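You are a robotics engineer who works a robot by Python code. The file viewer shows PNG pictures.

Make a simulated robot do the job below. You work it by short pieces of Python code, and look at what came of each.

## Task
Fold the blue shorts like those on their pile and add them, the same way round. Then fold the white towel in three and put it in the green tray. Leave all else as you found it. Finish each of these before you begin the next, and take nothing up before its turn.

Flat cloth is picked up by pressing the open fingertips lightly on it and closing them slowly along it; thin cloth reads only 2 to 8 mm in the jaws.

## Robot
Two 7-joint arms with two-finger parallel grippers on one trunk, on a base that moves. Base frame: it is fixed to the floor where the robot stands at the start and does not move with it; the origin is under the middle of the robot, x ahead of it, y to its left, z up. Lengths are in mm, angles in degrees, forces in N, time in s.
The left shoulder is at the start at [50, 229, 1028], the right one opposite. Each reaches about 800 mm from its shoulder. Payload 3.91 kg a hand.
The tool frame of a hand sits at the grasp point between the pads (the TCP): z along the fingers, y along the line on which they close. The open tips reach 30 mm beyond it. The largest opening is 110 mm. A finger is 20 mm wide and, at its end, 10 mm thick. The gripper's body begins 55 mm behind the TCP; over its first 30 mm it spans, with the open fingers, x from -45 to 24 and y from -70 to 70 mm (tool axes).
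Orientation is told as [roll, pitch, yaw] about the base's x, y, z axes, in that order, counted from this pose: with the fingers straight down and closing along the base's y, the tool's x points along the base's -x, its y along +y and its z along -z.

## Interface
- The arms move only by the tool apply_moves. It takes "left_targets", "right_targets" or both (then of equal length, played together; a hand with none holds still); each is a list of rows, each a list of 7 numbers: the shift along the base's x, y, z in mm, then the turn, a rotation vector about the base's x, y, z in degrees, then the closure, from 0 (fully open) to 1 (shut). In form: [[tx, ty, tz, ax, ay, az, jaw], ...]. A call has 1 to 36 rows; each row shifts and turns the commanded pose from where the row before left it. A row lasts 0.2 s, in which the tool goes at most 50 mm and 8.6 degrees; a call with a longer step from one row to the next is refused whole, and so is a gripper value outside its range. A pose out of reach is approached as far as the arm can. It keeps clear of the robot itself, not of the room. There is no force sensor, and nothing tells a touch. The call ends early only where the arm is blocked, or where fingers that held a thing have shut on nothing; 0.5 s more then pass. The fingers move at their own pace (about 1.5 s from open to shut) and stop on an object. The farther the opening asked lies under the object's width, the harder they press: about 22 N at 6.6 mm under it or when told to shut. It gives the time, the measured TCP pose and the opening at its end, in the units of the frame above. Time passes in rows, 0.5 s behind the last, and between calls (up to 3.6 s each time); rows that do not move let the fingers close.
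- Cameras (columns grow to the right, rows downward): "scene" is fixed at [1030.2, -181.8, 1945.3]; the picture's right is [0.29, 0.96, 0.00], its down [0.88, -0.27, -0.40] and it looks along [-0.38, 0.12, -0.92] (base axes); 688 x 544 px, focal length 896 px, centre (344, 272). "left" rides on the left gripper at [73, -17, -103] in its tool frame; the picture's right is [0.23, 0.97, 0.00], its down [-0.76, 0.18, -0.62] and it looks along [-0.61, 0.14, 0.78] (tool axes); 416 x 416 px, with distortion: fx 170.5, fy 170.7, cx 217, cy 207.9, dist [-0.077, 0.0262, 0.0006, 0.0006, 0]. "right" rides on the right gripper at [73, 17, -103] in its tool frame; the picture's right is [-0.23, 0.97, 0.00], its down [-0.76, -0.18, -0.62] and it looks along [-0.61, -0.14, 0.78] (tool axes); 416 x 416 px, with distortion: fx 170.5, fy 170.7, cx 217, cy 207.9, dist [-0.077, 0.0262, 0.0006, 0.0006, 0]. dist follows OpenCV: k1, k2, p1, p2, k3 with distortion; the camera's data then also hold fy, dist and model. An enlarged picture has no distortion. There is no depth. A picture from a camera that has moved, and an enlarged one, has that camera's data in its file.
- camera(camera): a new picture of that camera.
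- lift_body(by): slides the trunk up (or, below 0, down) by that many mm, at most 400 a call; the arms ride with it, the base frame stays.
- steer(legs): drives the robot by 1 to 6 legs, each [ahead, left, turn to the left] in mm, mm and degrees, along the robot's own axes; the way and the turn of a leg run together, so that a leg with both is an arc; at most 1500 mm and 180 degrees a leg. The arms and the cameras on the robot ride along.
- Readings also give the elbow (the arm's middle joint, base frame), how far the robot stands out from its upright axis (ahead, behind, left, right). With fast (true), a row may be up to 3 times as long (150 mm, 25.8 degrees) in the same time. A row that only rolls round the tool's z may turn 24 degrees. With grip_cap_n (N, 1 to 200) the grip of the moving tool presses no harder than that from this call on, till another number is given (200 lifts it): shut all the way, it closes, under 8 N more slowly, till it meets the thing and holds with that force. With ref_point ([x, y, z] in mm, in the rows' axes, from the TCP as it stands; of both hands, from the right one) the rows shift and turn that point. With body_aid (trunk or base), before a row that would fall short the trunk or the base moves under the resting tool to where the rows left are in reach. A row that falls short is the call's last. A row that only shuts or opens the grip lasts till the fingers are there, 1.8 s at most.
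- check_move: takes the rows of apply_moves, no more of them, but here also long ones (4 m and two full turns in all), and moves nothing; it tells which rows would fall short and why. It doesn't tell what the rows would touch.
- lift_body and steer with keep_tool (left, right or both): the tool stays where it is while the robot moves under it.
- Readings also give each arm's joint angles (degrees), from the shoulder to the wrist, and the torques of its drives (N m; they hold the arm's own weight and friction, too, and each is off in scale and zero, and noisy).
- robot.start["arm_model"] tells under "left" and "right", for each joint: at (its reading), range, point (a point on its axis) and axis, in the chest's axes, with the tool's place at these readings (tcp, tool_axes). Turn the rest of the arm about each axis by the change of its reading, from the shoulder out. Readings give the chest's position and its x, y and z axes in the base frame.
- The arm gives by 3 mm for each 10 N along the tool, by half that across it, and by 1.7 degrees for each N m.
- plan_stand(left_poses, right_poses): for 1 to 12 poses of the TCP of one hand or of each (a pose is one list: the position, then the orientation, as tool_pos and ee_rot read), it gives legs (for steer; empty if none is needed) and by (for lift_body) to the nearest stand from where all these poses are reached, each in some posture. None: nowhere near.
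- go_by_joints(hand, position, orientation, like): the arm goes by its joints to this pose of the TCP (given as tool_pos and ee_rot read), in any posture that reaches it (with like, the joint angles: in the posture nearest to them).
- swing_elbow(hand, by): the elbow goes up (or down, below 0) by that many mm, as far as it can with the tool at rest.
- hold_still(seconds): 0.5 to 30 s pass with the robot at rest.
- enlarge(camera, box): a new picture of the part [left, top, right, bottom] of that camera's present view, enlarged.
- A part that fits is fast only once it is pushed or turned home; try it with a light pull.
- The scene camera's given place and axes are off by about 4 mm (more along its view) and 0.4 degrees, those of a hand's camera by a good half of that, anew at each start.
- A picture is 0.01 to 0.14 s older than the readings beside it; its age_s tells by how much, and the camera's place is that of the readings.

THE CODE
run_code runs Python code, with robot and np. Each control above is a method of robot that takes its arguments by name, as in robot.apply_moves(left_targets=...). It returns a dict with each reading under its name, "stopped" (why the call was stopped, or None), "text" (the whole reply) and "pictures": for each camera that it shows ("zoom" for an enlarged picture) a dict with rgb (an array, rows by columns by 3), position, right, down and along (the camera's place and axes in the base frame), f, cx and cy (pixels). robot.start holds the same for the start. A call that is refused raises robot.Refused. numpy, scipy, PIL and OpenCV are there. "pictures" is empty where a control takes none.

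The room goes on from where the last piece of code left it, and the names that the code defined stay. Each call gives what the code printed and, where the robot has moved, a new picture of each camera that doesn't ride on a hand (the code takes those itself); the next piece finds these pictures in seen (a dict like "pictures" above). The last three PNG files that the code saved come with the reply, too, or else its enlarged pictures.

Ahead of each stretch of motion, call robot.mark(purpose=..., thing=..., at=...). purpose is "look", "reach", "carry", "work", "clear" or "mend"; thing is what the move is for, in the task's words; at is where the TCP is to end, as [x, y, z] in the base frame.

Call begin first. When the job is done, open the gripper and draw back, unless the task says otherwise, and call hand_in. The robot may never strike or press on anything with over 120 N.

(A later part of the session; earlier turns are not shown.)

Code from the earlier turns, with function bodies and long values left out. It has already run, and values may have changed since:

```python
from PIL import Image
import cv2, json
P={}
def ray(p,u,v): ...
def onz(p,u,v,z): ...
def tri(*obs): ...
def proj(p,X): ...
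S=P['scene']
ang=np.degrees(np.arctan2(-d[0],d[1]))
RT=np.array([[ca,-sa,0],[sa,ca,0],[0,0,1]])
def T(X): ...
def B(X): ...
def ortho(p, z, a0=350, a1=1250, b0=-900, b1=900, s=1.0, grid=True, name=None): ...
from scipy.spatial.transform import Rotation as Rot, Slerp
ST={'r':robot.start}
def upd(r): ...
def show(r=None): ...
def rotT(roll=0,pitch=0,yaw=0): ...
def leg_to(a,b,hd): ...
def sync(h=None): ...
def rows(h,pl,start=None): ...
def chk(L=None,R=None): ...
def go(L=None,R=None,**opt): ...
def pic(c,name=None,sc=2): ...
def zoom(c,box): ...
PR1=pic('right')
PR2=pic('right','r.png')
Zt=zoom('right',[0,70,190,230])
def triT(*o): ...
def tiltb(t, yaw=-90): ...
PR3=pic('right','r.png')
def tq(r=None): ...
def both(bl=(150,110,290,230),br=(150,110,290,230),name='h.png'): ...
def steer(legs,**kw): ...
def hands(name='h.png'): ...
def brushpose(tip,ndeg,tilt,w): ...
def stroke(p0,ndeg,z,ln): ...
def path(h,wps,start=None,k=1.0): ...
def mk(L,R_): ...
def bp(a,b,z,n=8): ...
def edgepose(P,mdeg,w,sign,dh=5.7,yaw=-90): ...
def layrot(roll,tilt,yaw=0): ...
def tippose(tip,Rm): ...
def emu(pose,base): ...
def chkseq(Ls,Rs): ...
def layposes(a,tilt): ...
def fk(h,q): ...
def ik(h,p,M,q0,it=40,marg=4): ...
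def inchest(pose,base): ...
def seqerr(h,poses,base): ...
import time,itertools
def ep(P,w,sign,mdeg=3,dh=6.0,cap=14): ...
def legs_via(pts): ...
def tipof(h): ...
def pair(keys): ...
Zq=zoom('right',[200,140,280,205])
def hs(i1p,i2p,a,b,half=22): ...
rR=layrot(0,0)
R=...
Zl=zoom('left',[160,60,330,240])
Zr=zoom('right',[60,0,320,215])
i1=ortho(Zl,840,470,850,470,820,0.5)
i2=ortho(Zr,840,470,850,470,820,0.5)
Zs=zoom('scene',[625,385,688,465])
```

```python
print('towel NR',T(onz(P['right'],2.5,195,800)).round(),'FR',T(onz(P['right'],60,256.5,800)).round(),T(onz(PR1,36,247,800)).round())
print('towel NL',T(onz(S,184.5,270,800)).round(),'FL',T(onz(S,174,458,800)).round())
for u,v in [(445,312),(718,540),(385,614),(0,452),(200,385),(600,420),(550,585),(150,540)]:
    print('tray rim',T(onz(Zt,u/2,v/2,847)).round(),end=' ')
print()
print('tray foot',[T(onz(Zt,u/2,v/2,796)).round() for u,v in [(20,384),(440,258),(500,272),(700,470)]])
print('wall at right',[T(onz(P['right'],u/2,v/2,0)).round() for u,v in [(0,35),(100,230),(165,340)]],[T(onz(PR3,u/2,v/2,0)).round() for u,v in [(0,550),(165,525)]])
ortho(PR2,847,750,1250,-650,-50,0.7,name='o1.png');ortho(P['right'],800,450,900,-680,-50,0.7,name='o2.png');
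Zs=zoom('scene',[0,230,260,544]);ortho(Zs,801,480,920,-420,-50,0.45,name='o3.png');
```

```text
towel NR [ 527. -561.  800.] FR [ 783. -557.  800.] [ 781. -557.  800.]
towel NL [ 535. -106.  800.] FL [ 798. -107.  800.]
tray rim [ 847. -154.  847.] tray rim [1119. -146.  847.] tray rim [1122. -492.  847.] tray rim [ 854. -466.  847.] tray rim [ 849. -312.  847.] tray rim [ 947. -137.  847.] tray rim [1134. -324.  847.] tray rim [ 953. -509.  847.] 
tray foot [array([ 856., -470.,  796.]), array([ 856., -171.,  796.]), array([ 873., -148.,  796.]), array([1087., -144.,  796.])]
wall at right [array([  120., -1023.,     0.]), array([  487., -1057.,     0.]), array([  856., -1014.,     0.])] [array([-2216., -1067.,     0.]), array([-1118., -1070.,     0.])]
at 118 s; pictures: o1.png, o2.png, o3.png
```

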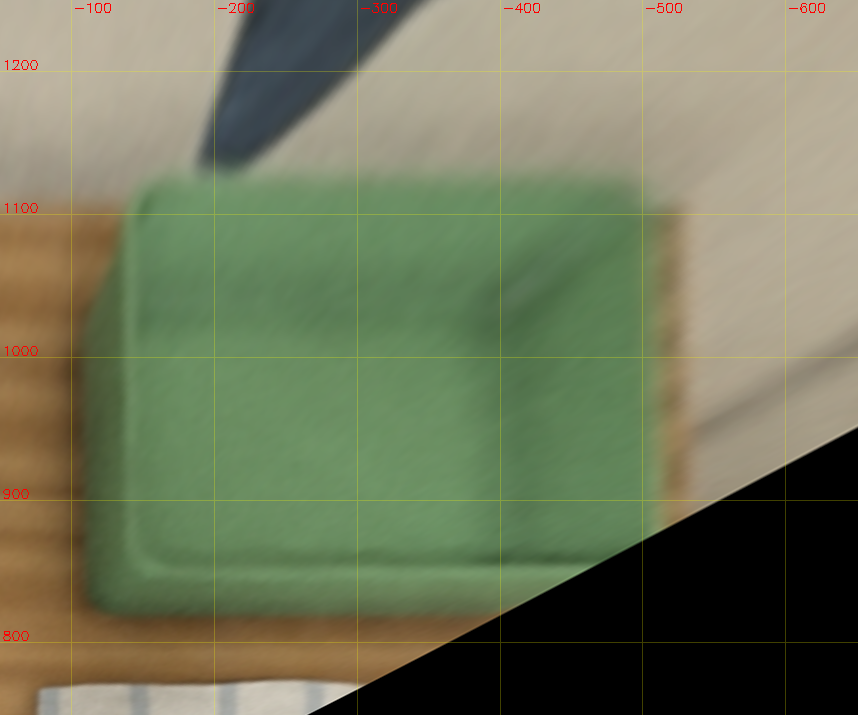

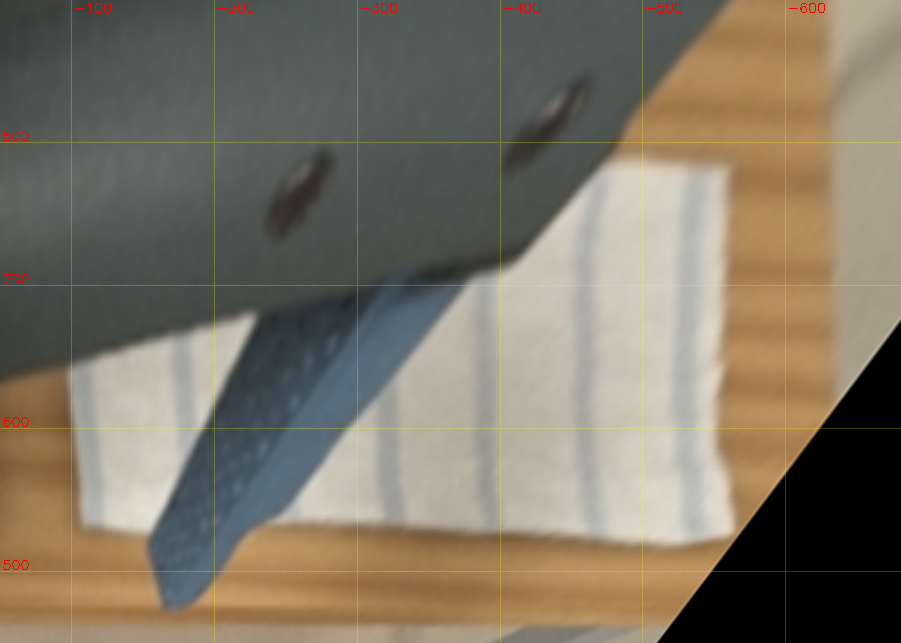

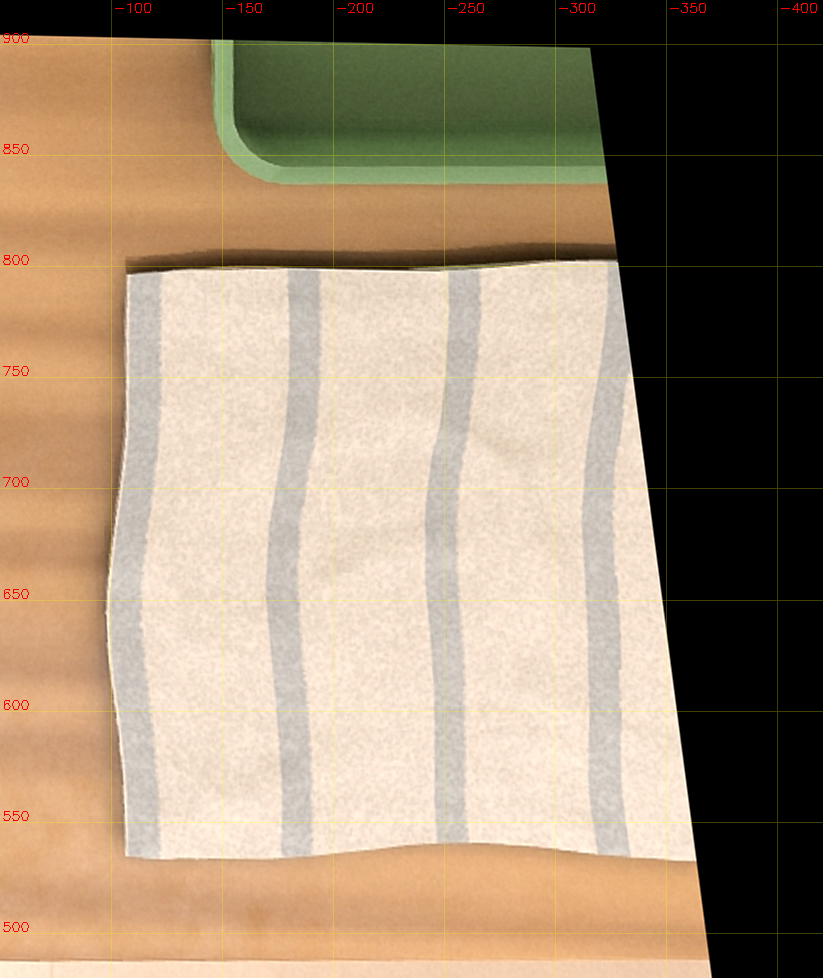

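```python
def flaprot(roll,yaw=0): return Rot.from_matrix(RT)*Rot.from_euler('x',roll,degrees=True)*Rot.from_euler('z',yaw,degrees=True)
def flap(a,side,rend=42):
    if side=='L': ks=[(-128,0,-5),(-138,0,-14),(-258,130,10),(-380,15,rend)]
    else: ks=[(-538,0,5),(-528,0,14),(-409,130,-10),(-285,20,-rend)]
    return [tippose((a,b,800+h),flaprot(r)) for b,h,r in ks]
Q0={'left':robot.start['left_joint angles'],'right':robot.start['right_joint angles']}
def seqerr(h,poses,base):
    q=Q0[h];es=[];qs=[]
    for ps in poses:
        q,e=ik(h,*inchest(ps,base),q,it=30);es.append(e);qs.append(q)
        if e>30: return es+[99],qs
    return es,qs
t0=time.time();OK={}
for side in 'LR':
  for nm in 'AB':
    out=[]
    n_,f_=flap(553,side),flap(776,side)
    l,r=(n_,f_) if nm=='A' else (f_,n_)
    for ba,bb,hd,dz in itertools.product((200,250,300),(-480,-420,-360,-300,-240,-180),(0,15,30,45) if nm=='A' else (0,-15,-30,-45),(0,100,200)):
        base=(ba,bb,hd,dz)
        if max(seqerr('left',l,base)[0])<2 and max(seqerr('right',r,base)[0])<2: out.append(base)
    OK[side,nm]=out;print(side,nm,len(out),out[:60])
print(time.time()-t0)
```

```text
L A 0 []
L B 0 []
R A 0 []
R B 0 []
6.74994683265686
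at 118 s; pictures: none, as the robot has not moved
```

```python
def flap(a,side,rend=42,r0=14,tilt=0,yaw=0):
    if side=='L': ks=[(-135,0,-r0),(-258,130,0.2*rend),(-380,15,rend)]
    else: ks=[(-531,0,r0),(-409,130,-0.2*rend),(-285,20,-rend)]
    return [tippose((a,b,800+h),Rot.from_matrix(RT)*Rot.from_euler('x',r,degrees=True)*Rot.from_euler('y',tilt,degrees=True)*Rot.from_euler('z',yaw,degrees=True)) for b,h,r in ks]
t0=time.time()
for rend,r0 in ((35,8),(25,8)):
 for side in 'LR':
  for nm in 'AB':
    out=[]
    n_,f_=flap(553,side,rend,r0),flap(776,side,rend,r0)
    l,r=(n_,f_) if nm=='A' else (f_,n_)
    for ba,bb,hd,dz in itertools.product((200,250,300),(-480,-440,-400,-360,-320,-280,-240,-200),(0,15,30,45) if nm=='A' else (0,-15,-30,-45),(0,100,200)):
        base=(ba,bb,hd,dz)
        if max(seqerr('left',l,base)[0])<2 and max(seqerr('right',r,base)[0])<2: out.append(base)
    OK[rend,side,nm]=out;print(rend,side,nm,len(out),out[:40])
print(time.time()-t0)
```

```text
35 L A 0 []
35 L B 0 []
35 R A 0 []
35 R B 0 []
25 L A 2 [(300, -440, 30, 0), (300, -440, 30, 100)]
25 L B 0 []
25 R A 0 []
25 R B 0 []
16.802462100982666
at 118 s; pictures: none, as the robot has not moved
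```

```python
def fp(a,b,h,r,yaw,tilt=0): return tippose((a,b,800+h),Rot.from_matrix(RT)*Rot.from_euler('x',r,degrees=True)*Rot.from_euler('y',tilt,degrees=True)*Rot.from_euler('z',yaw,degrees=True))
HALF={'L1':[(-135,0,-12),(-195,100,0)],'L2':[(-320,100,20),(-380,15,40)],'R1':[(-531,0,12),(-471,100,0)],'R2':[(-345,100,-20),(-285,20,-40)]}
def feas(h,a,key,base,yaw):
    q=np.array(Q0[h],float)
    if yaw!=0: q[6]+= (-180 if h=='left' else 180)
    for b,hh,r in HALF[key]:
        q,e=ik(h,*inchest(fp(a,b,hh,r,yaw),base),q,it=30)
        if e>2: return False
    return True
t0=time.time()
bs=list(range(-600,-60,40))
for nm,hds in (('A',(0,15,30)),('B',(0,-15,-30))):
  for hd in hds:
    for ba,dz in ((240,0),(240,150),(300,0),(300,150)):
      s=''
      for key in HALF:
        al,ar=(553,776) if nm=='A' else (776,553)
        ok=[bb for bb in bs if feas('left',al,key,(ba,bb,hd,dz),0) and (feas('right',ar,key,(ba,bb,hd,dz),0) or feas('right',ar,key,(ba,bb,hd,dz),180))]
        s+=f' {key}:{(min(ok),max(ok)) if ok else None}'
      print(nm,hd,ba,dz,s)
print(time.time()-t0)
```

```text
A 0 240 0  L1:(-200, -80) L2:(-480, -360) R1:(-560, -400) R2:(-240, -80)
A 0 240 150  L1:(-160, -80) L2:(-480, -360) R1:(-560, -400) R2:(-200, -80)
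A 0 300 0  L1:(-160, -80) L2:(-480, -360) R1:(-600, -400) R2:(-240, -120)
A 0 300 150  L1:(-200, -80) L2:(-480, -360) R1:(-560, -400) R2:(-240, -120)
A 15 240 0  L1:(-280, -120) L2:(-600, -440) R1:(-600, -480) R2:(-360, -160)
A 15 240 150  L1:(-280, -120) L2:(-600, -440) R1:(-600, -480) R2:(-320, -160)
A 15 300 0  L1:(-320, -80) L2:(-600, -440) R1:(-600, -480) R2:(-360, -160)
A 15 300 150  L1:(-320, -120) L2:(-600, -440) R1:(-600, -480) R2:(-360, -160)
A 30 240 0  L1:(-360, -160) L2:(-600, -520) R1:(-600, -560) R2:(-440, -240)
A 30 240 150  L1:(-360, -200) L2:(-600, -520) R1:(-600, -560) R2:(-400, -240)
A 30 300 0  L1:(-400, -160) L2:(-600, -520) R1:(-600, -560) R2:(-480, -240)
A 30 300 150  L1:(-400, -160) L2:(-600, -520) R1:(-600, -520) R2:(-440, -240)
B 0 240 0  L1:(-280, -120) L2:(-560, -440) R1:(-600, -480) R2:(-320, -160)
B 0 240 150  L1:(-280, -80) L2:(-560, -480) R1:(-600, -520) R2:(-280, -160)
B 0 300 0  L1:(-240, -80) L2:(-560, -440) R1:(-600, -520) R2:(-280, -160)
B 0 300 150  L1:(-280, -120) L2:(-560, -400) R1:(-600, -440) R2:(-280, -160)
B -15 240 0  L1:(-160, -80) L2:(-480, -320) R1:(-560, -360) R2:(-200, -80)
B -15 240 150  L1:(-200, -80) L2:(-480, -360) R1:(-560, -400) R2:(-200, -80)
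B -15 300 0  L1:(-160, -80) L2:(-480, -280) R1:(-560, -320) R2:(-200, -80)
B -15 300 150  L1:(-200, -80) L2:(-480, -320) R1:(-560, -360) R2:(-200, -80)
B -30 240 0  L1:(-120, -80) L2:(-400, -240) R1:(-480, -280) R2:(-160, -80)
B -30 240 150  L1:(-120, -80) L2:(-400, -280) R1:(-480, -320) R2:(-160, -80)
B -30 300 0  L1:(-120, -80) L2:(-440, -200) R1:(-520, -240) R2:(-160, -80)
B -30 300 150  L1:(-120, -80) L2:(-440, -240) R1:(-480, -280) R2:(-160, -80)
10.937706470489502
at 118 s; pictures: none, as the robot has not moved
```

```python
def foldseq(a,b1,step,ba,hd,dz,yaw):
    dzz=dz-206
    B1=(ba,b1,hd,dzz);B2=(ba,b1-step,hd,dzz);B3=(ba,b1,hd,dzz)
    s=[(fp(a,-126,40,-4,yaw),B1),(fp(a,-140,0,-14,yaw),B1),(fp(a,-257+step/2,95,5,yaw),B1),(fp(a,-365,14,42,yaw),B2),(fp(a,-420,60,30,yaw),B2),
       (fp(a,-540,40,4,yaw),B2),(fp(a,-526,0,14,yaw),B2),(fp(a,-409-step/2,95,-5,yaw),B2),(fp(a,-300,18,-42,yaw),B3)]
    return [emu(p,b) for p,b in s]
for ba,hd,dz,b1,step in itertools.product((285,),(-18,-25),(60,130),(-130,-160,-190),(140,)):
    Ls=foldseq(776,b1,step,ba,hd,dz,-180);Rs=foldseq(553,b1,step,ba,hd,dz,-180)
    t=chkseq(Ls,Rs)
    print((ba,hd,dz,b1,step),' | '.join(x[:110] for x in t.split('\n')))
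```

```text
(285, -18, 60, -130, 140) left hand would fall short: row 6, 7 (row 6: joint 2 at its end (1 is at the shoulder); short by 56.0 mm and 1
(285, -18, 60, -160, 140) left hand would fall short: row 7 (row 7: joint 2 at its end (1 is at the shoulder); short by 18.0 mm and 4.0 
(285, -18, 60, -190, 140) every row is in reach
(285, -18, 130, -130, 140) left hand would fall short: row 6, 7, 8 (row 6: joint 2 at its end (1 is at the shoulder); short by 92.0 mm an
(285, -18, 130, -160, 140) left hand would fall short: row 7 (row 7: joint 2 at its end (1 is at the shoulder); short by 30.0 mm and 7.0 
(285, -18, 130, -190, 140) every row is in reach
(285, -25, 60, -130, 140) left hand would fall short: row 7 (row 7: joint 2 at its end (1 is at the shoulder); short by 5.0 mm and 1.0 d
(285, -25, 60, -160, 140) every row is in reach
(285, -25, 60, -190, 140) right hand would fall short: row 2 (row 2: joint 2 at its end (1 is at the shoulder); short by 17.0 mm and 4.0
(285, -25, 130, -130, 140) left hand would fall short: row 7 (row 7: joint 2 at its end (1 is at the shoulder); short by 21.0 mm and 5.0 
(285, -25, 130, -160, 140) every row is in reach
(285, -25, 130, -190, 140) right hand would fall short: row 2 (row 2: the arm would meet the robot's body; short by 9.0 mm and 2.0 degree
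at 118 s; pictures: scene
```

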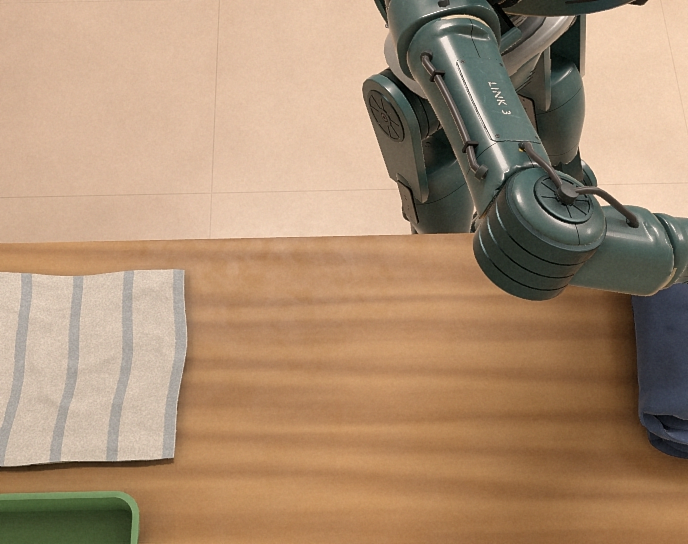

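```python
robot.mark(purpose='reach',thing='white towel',at=B([776,-126,870]).tolist())
steer(legs_via([(225,110,8),(280,-172,-22)]))
r=upd(robot.lift_body(by=-100));sync();show()
PLa,PRa=hands('h2.png')
i1=ortho(PLa,800,480,900,-650,-50,0.8);i2=ortho(PRa,800,480,900,-650,-50,0.8)
Image.fromarray(np.hstack([i1,i2])).save('o1.png')
```

```text
t 122.9 stopped: None
left T [ 691.6 -225.6 1029.2] rpyT [  18.     8.  -151.1] w 89.9 q [97.3, 38.2, -103.1, 124.3, 70.8, -73.4, -40.7] elb [ 709.  102. 1262.]
right T [ 669.3 -465.8 1000.3] rpyT [   0.2    0.2 -136.2] w 89.6 q [104.5, 30.7, -117.6, 96.1, -79.2, 68.9, -5.0] elb [ 437. -626. 1294.]
base T [ 274.2 -164.7] hd -21.6 chest [ 277. -163. 1234.] out [550.0, 300.0, 470.0, 440.0]
t 124.7 stopped: None
left T [ 692.  -225.3  929.9] rpyT [  18.     8.  -151.1] w 89.9 q [97.3, 38.2, -103.0, 124.3, 70.9, -73.5, -40.8] elb [ 709.  102. 1162.]
right T [ 669.1 -465.7  901. ] rpyT [   0.2    0.2 -136.2] w 89.6 q [104.6, 30.7, -117.7, 96.1, -79.1, 68.9, -5.0] elb [ 436. -626. 1195.]
base T [ 274.2 -164.8] hd -21.7 chest [ 277. -163. 1134.] out [550.0, 300.0, 470.0, 440.0]
at 125 s; pictures: scene, h2.png, o1.png
```

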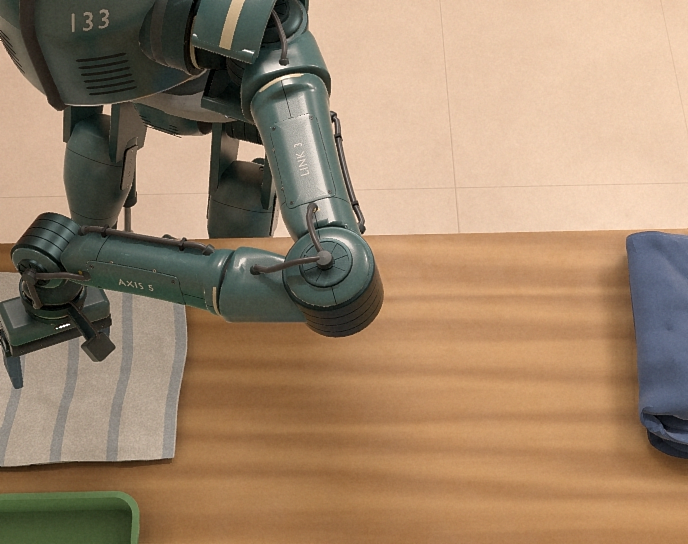

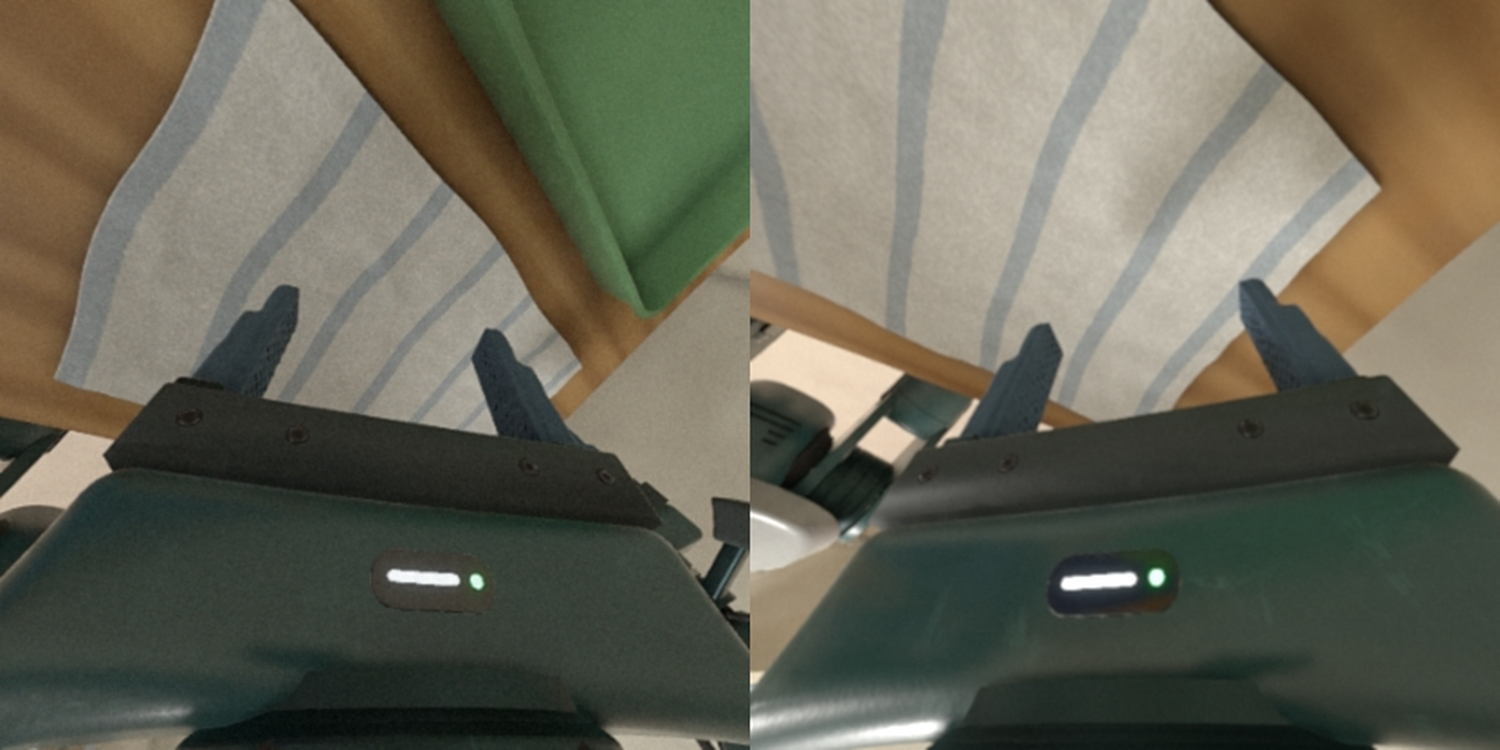

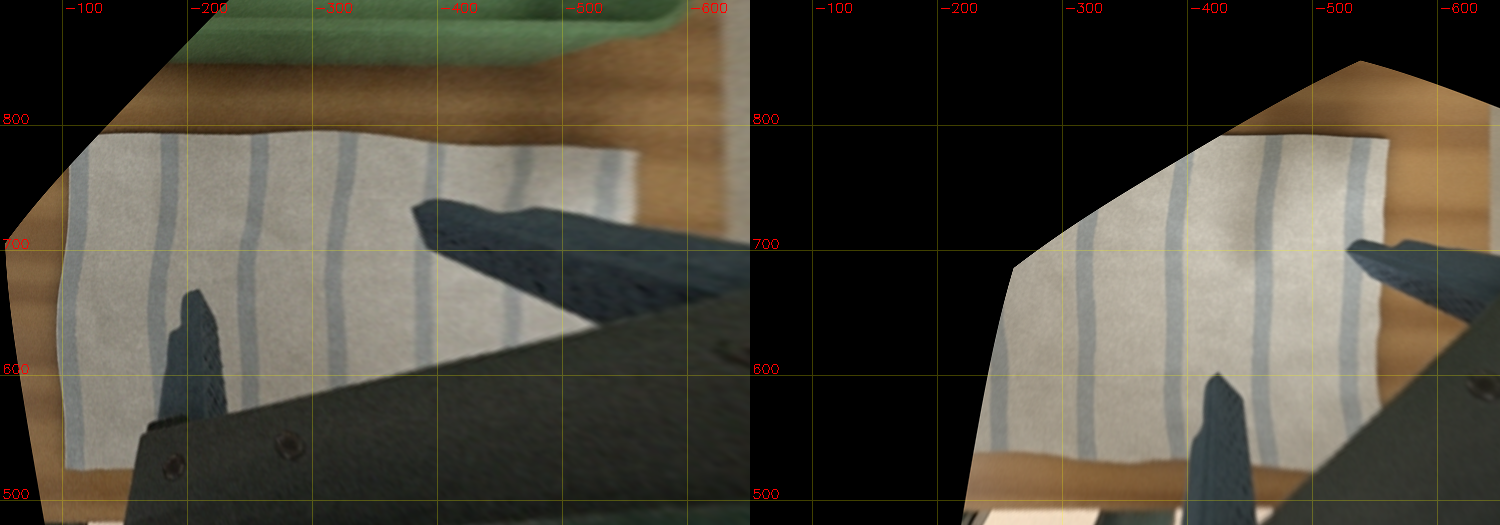

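```python
def tp(a,b,z,w,sign,dh=3.2,cap=12):
    return edgepose((a,b,z),90,w,sign,dh=min(dh,(w+6)*np.sin(np.radians(cap))),yaw=90)
j40=1-40/110
L=[(6,*tp(772,-140,850,40,1),j40),(4,*tp(777,-137,822,40,1),j40)]
R=[(7,*tp(560,-190,850,40,1),j40),(3,*tp(553,-137,822,40,1),j40)]
robot.mark(purpose='reach',thing='white towel',at=B(tp(777,-137,799,40,1)[0]).tolist())
chk(L,R);go(L,R)
a,b=both((130,90,310,240),(130,90,310,240))
i1=ortho(a,801,720,840,-190,-70,0.2);i2=ortho(b,801,500,620,-190,-70,0.2)
Image.fromarray(np.hstack([i1,i2])).save('o1.png')
```

```text
left_targets 12 max step 25.9 4.5
right_targets 12 max step 45.8 5.2
every row is in reach
t 127.6 stopped: None
left T [ 776.8 -115.3  850.3] rpyT [  3.8   0.  179.9] w 41.3 q [91.5, 51.4, -109.1, 105.0, 87.2, -68.7, -104.8] elb [ 687.  169. 1132.]
right T [ 553.2 -115.5  849.6] rpyT [  3.8  -0.1 179.8] w 39.5 q [96.5, -20.9, -110.8, 95.8, -85.6, 70.2, 93.1] elb [ 548. -379. 1158.]
base T [ 274.2 -164.8] hd -21.7 chest [ 277. -163. 1133.] out [540.0, 300.0, 530.0, 300.0]
at 128 s; pictures: scene, h.png, o1.png
```

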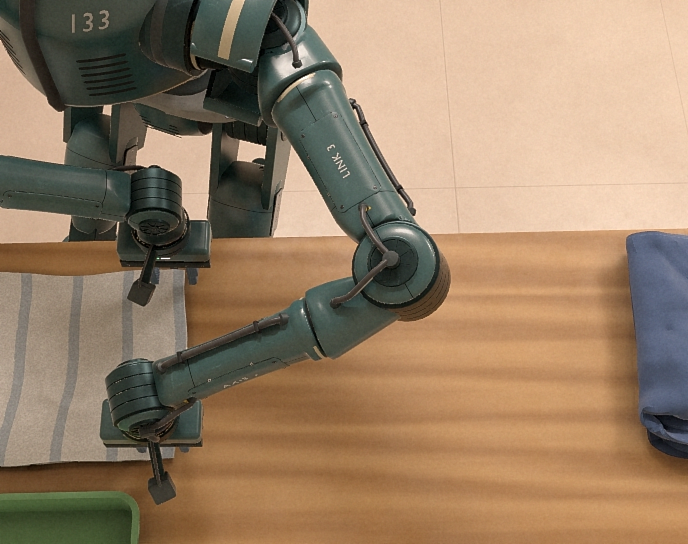

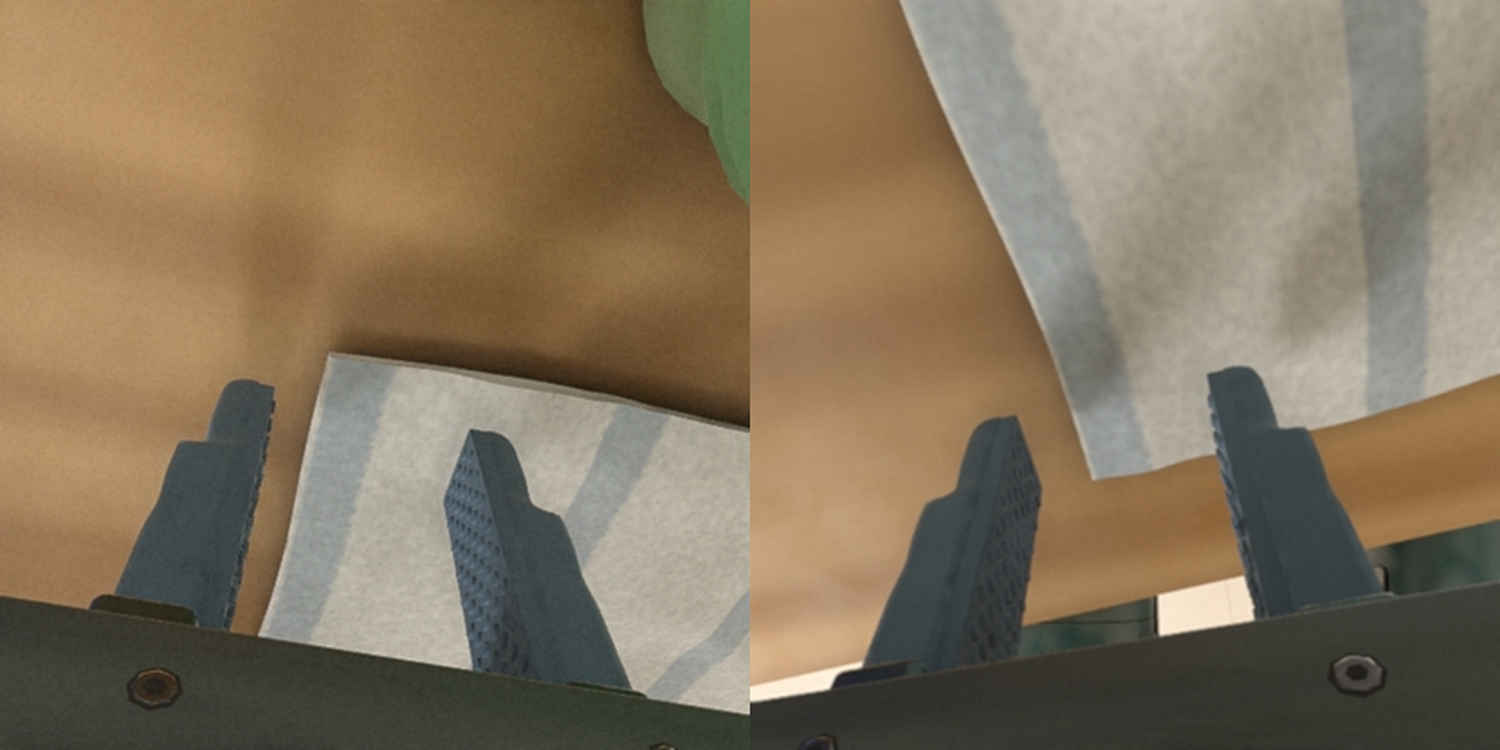

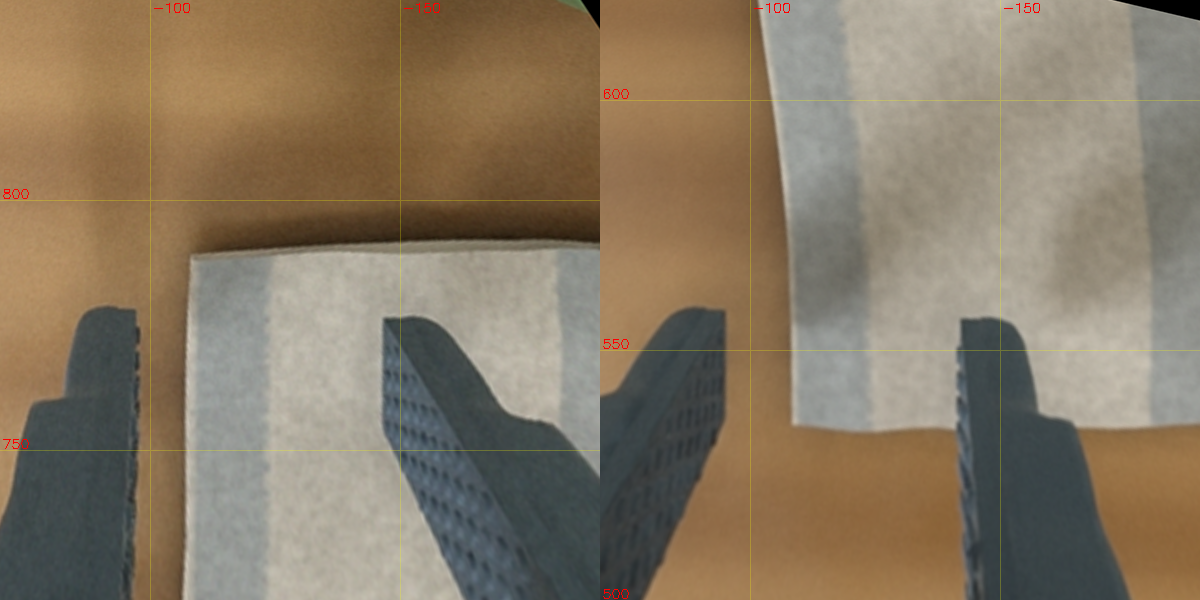

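```python
zl,zr=799.5,797
go([(3,*tp(773,-140,zl,40,1),None)],[(3,*tp(552,-140,zr,40,1),None)]);tq()
a,b=both((150,110,290,230),(150,110,290,230))
```

```text
t 128.6 stopped: None
left T [ 773.1 -117.9  831.4] rpyT [  3.8   0.3 180. ] w 41.6 q [89.9, 50.2, -110.9, 104.2, 85.3, -66.0, -103.6] elb [ 690.  163. 1126.]
right T [ 552.3 -117.7  829.1] rpyT [  3.6   0.  179.9] w 39.2 q [89.4, -19.4, -110.7, 95.0, -92.1, 73.2, 93.3] elb [ 549. -387. 1124.]
base T [ 274.2 -164.8] hd -21.6 chest [ 276. -163. 1134.] out [530.0, 300.0, 520.0, 300.0]
left tq [9.08, -1.14, 2.59, -0.54, 0.2, 0.51, 0.06] cmd [ 773. -118.  828.]
right tq [7.64, 1.38, 3.79, 0.86, -0.06, -0.02, -0.12] cmd [ 552.  -118.   825.5]
at 129 s; pictures: scene, h.png
```

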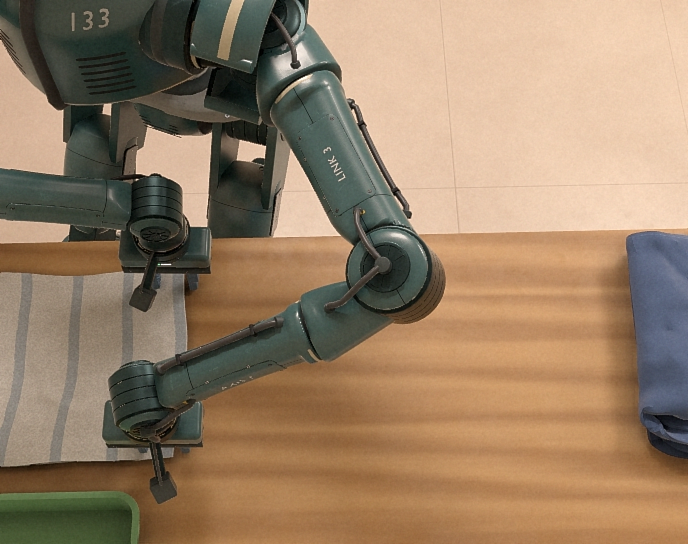

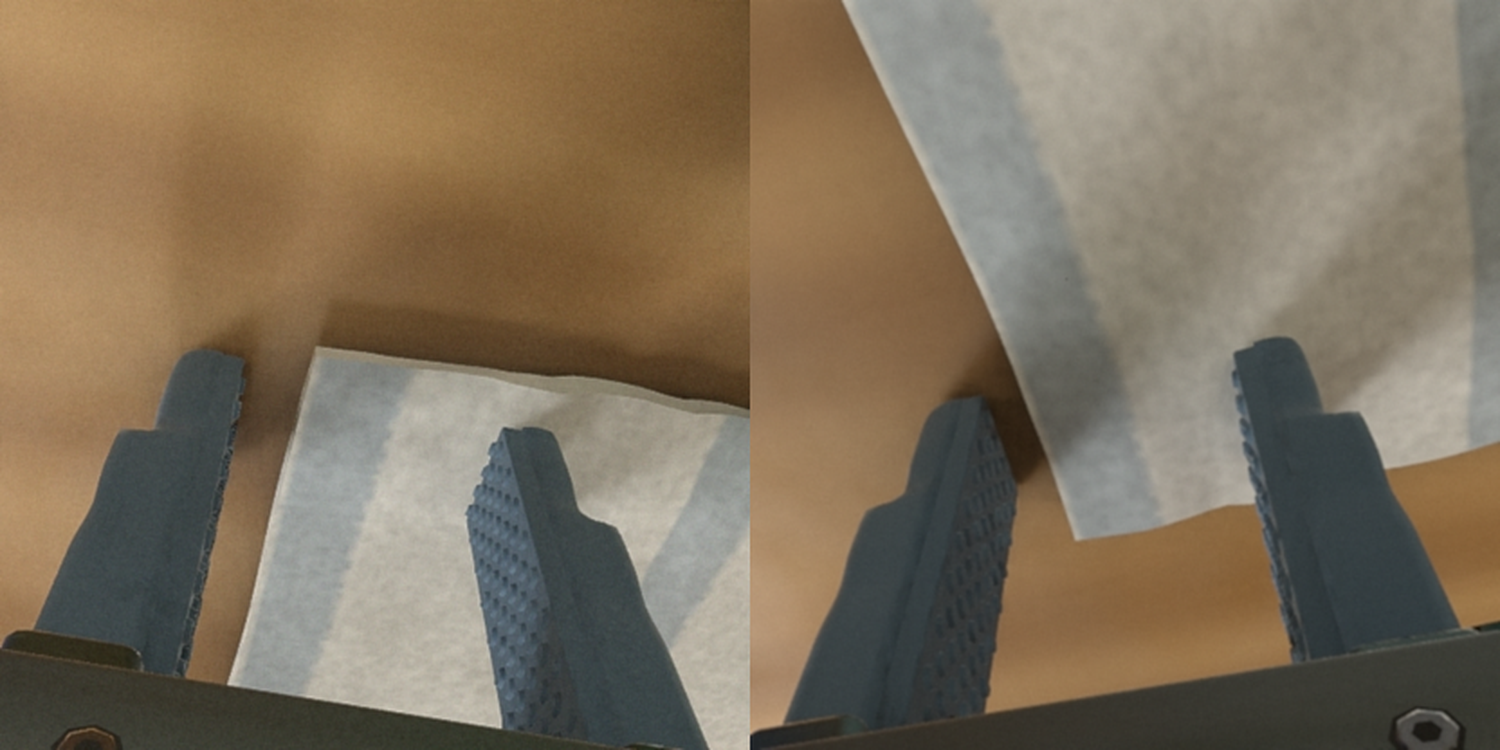

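```python
zl,zr=801.2,798.8
def sweep(a,b,z,sign,w0=40,w1=9,n=8,**kw):
    return [(1,*tp(a,b,z,w,sign,**kw),1-w/110) for w in np.linspace(w0,w1,n+1)[1:]]+[(2,None,None,1.0)]
robot.mark(purpose='work',thing='white towel',at=B(tp(773,-140,zl,9,1)[0]).tolist())
go(sweep(773,-140,zl,1),sweep(552,-140,zr,1));tq()
a,b=both((150,110,290,230),(150,110,290,230))
```

```text
t 131.2 stopped: None
left T [ 772.8 -129.2  831.6] rpyT [  11.8    0.2 -179.8] w 4.5 q [87.4, 53.1, -108.5, 105.3, 86.0, -59.2, -105.9] elb [ 682.  177. 1119.]
right T [ 551.7 -128.1  829.2] rpyT [ 11.8   0.2 180. ] w 4.5 q [84.3, -21.1, -108.5, 91.9, -95.6, 85.6, 93.0] elb [ 547. -377. 1100.]
base T [ 274.2 -164.9] hd -21.7 chest [ 276. -162. 1135.] out [530.0, 300.0, 530.0, 300.0]
left tq [10.61, 0.09, 3.15, -0.51, -0.04, 0.36, 0.03] cmd [ 773.  -129.4  829.6]
right tq [9.0, 0.93, 2.62, 1.51, 0.26, 0.7, -0.19] cmd [ 552.  -129.4  827.2]
at 131 s; pictures: scene, h.png
```

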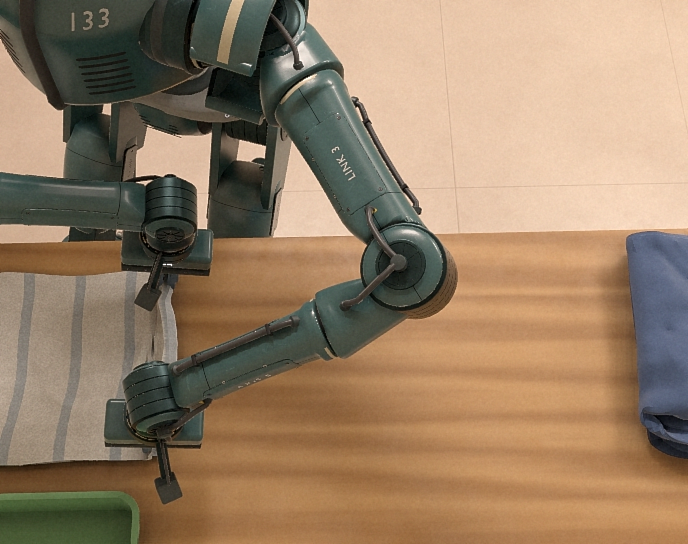

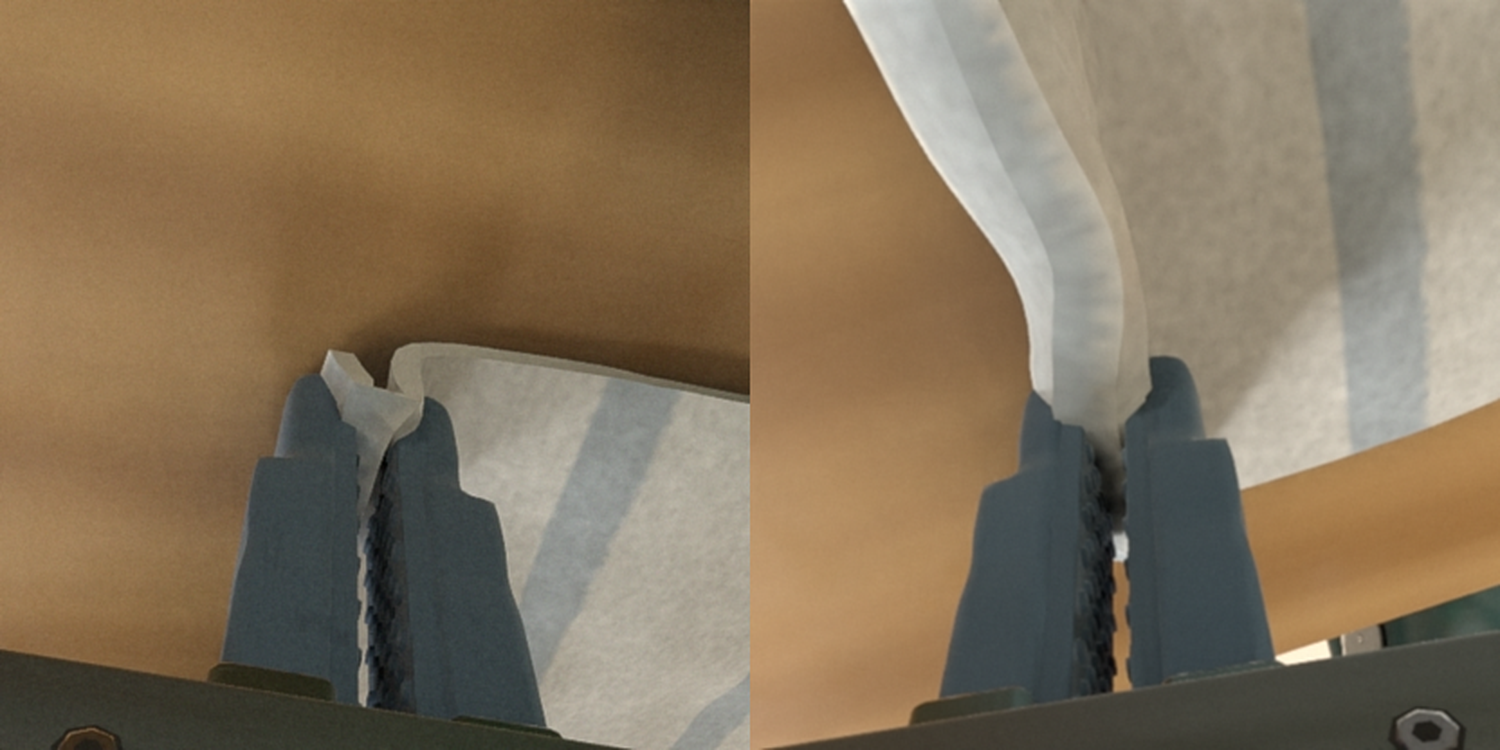

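```python
def F(a,b,h,r,z0=800): return fp(a,b,h+z0-800,r,-180)
L=[(3,*F(773,-150,45,-6,802),1.0),(3,*F(773,-187,85,6,802),1.0)]
R=[(3,*F(552,-150,45,-6),1.0),(3,*F(552,-187,85,6),1.0)]
chk(L,R)
robot.mark(purpose='work',thing='white towel',at=B([773,-385,840]).tolist())
go(L,R)
x,y,h_=ST['r']['robot x, y, heading'];bt=T([x,y,0])
if min(ST['r']['left_width'],ST['r']['right_width'])>2:
    steer(legs_via([(bt[0],bt[1]-136,h_-ang)]))
PLa,PRa=hands('h2.png')
```

```text
left_targets 6 max step 22.7 4.0
right_targets 6 max step 22.7 4.0
every row is in reach
t 132.9 stopped: None
left T [ 772.6 -190.4  917.3] rpyT [  -6.2    0.  -179.9] w 4.5 q [98.7, 33.4, -106.7, 95.8, 95.3, -83.7, -97.5] elb [ 713.   77. 1169.]
right T [ 551.8 -190.3  914.5] rpyT [ -5.8   0.2 179.9] w 4.5 q [89.4, 3.6, -95.3, 114.5, -92.9, 79.6, 89.5] elb [ 527. -509. 1129.]
base T [ 274.2 -164.8] hd -21.6 chest [ 277. -163. 1134.] out [570.0, 300.0, 450.0, 300.0]
t 134.9 stopped: None
left T [ 773.9 -322.9  917. ] rpyT [  -6.1    0.  -179.9] w 4.5 q [98.6, 33.6, -106.7, 95.8, 95.3, -83.5, -97.5] elb [ 715.  -55. 1169.]
right T [ 553.2 -323.1  914.1] rpyT [ -6.    0.1 179.8] w 4.5 q [89.3, 3.7, -95.3, 114.5, -92.9, 79.4, 89.4] elb [ 529. -642. 1128.]
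base T [ 276.3 -296. ] hd -21.6 chest [ 279. -296. 1134.] out [570.0, 300.0, 450.0, 300.0]
at 135 s; pictures: scene, h2.png
```

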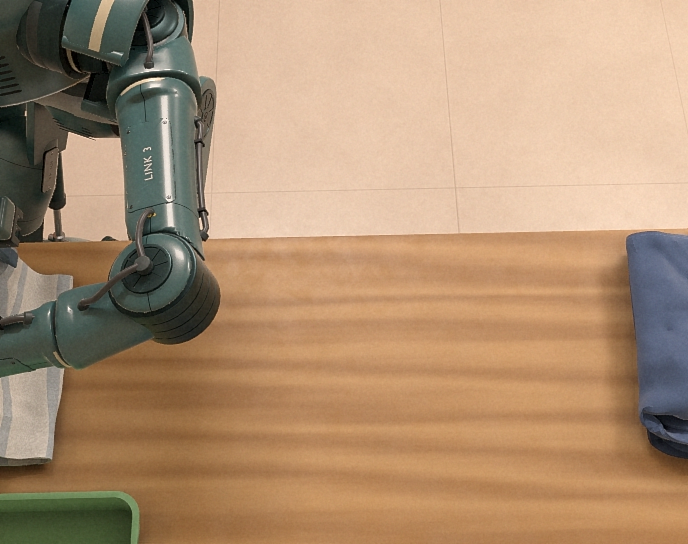

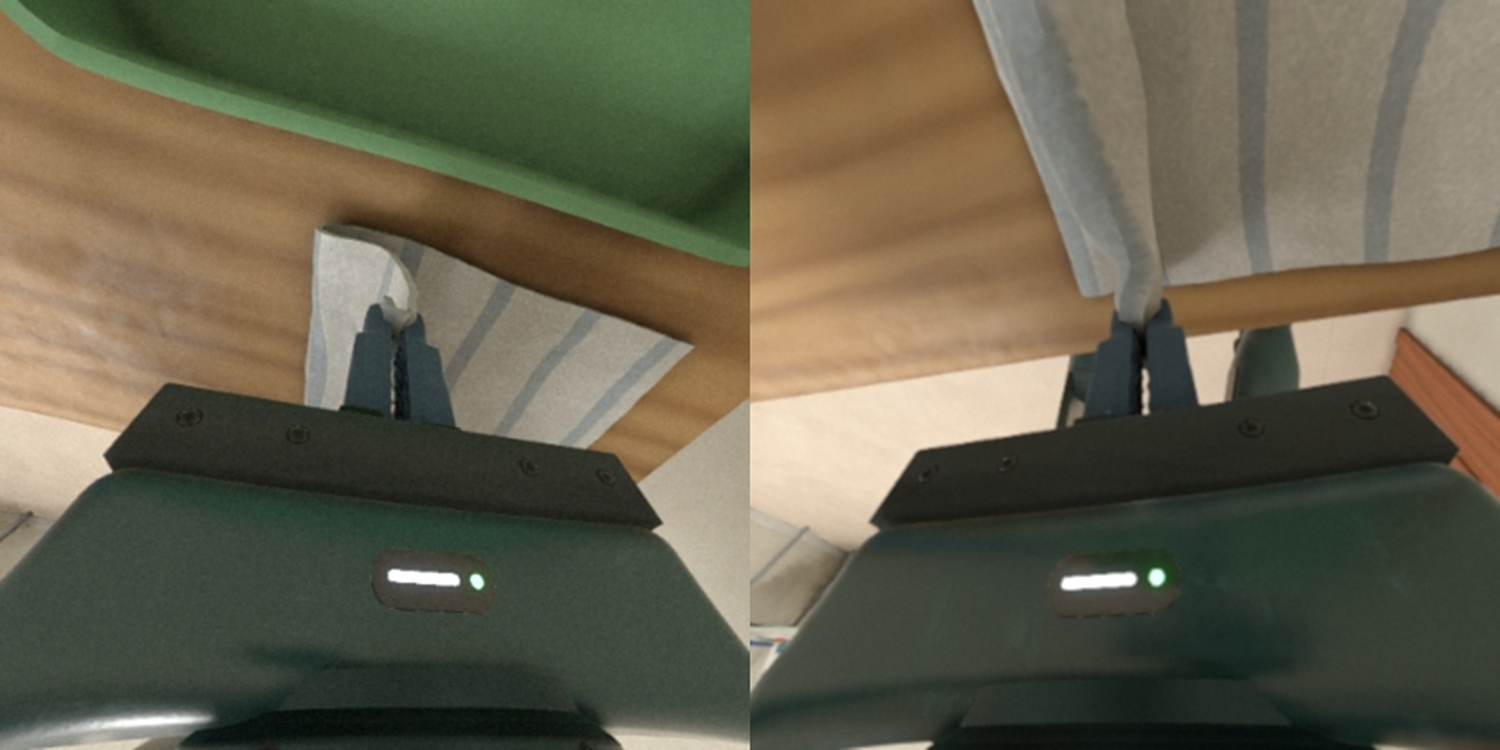

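```python
L=[(3,*F(772,-348,52,25,802),1.0),(4,*F(771,-366,15,42,802),1.0)]
R=[(3,*F(551,-348,52,25),1.0),(4,*F(550,-366,15,42),1.0)]
chk(L,R);go(L,R)
PLa,PRa=hands('h2.png')
a,b=both((100,70,330,240),(100,30,330,240))
Zs=zoom('scene',[0,230,260,544]);ortho(Zs,806,480,860,-400,-200,0.45,name='o3.png');
```

```text
left_targets 7 max step 19.7 6.3
right_targets 7 max step 19.4 6.3
every row is in reach
t 136.9 stopped: None
left T [ 771.4 -386.7  840.3] rpyT [-42.2   0.3 179.9] w 4.2 q [85.2, -4.6, -118.1, 50.2, 93.7, -106.7, -104.8] elb [ 678. -254. 1099.]
right T [ 550.3 -386.4  837.4] rpyT [-42.    0.2 180. ] w 4.5 q [65.6, 36.2, -94.8, 118.4, -92.3, 46.8, 52.0] elb [ 400. -770. 1024.]
base T [ 276.3 -296.3] hd -21.6 chest [ 278. -296. 1134.] out [610.0, 300.0, 300.0, 450.0]
at 137 s; pictures: scene, h2.png, h.png, o3.png
```

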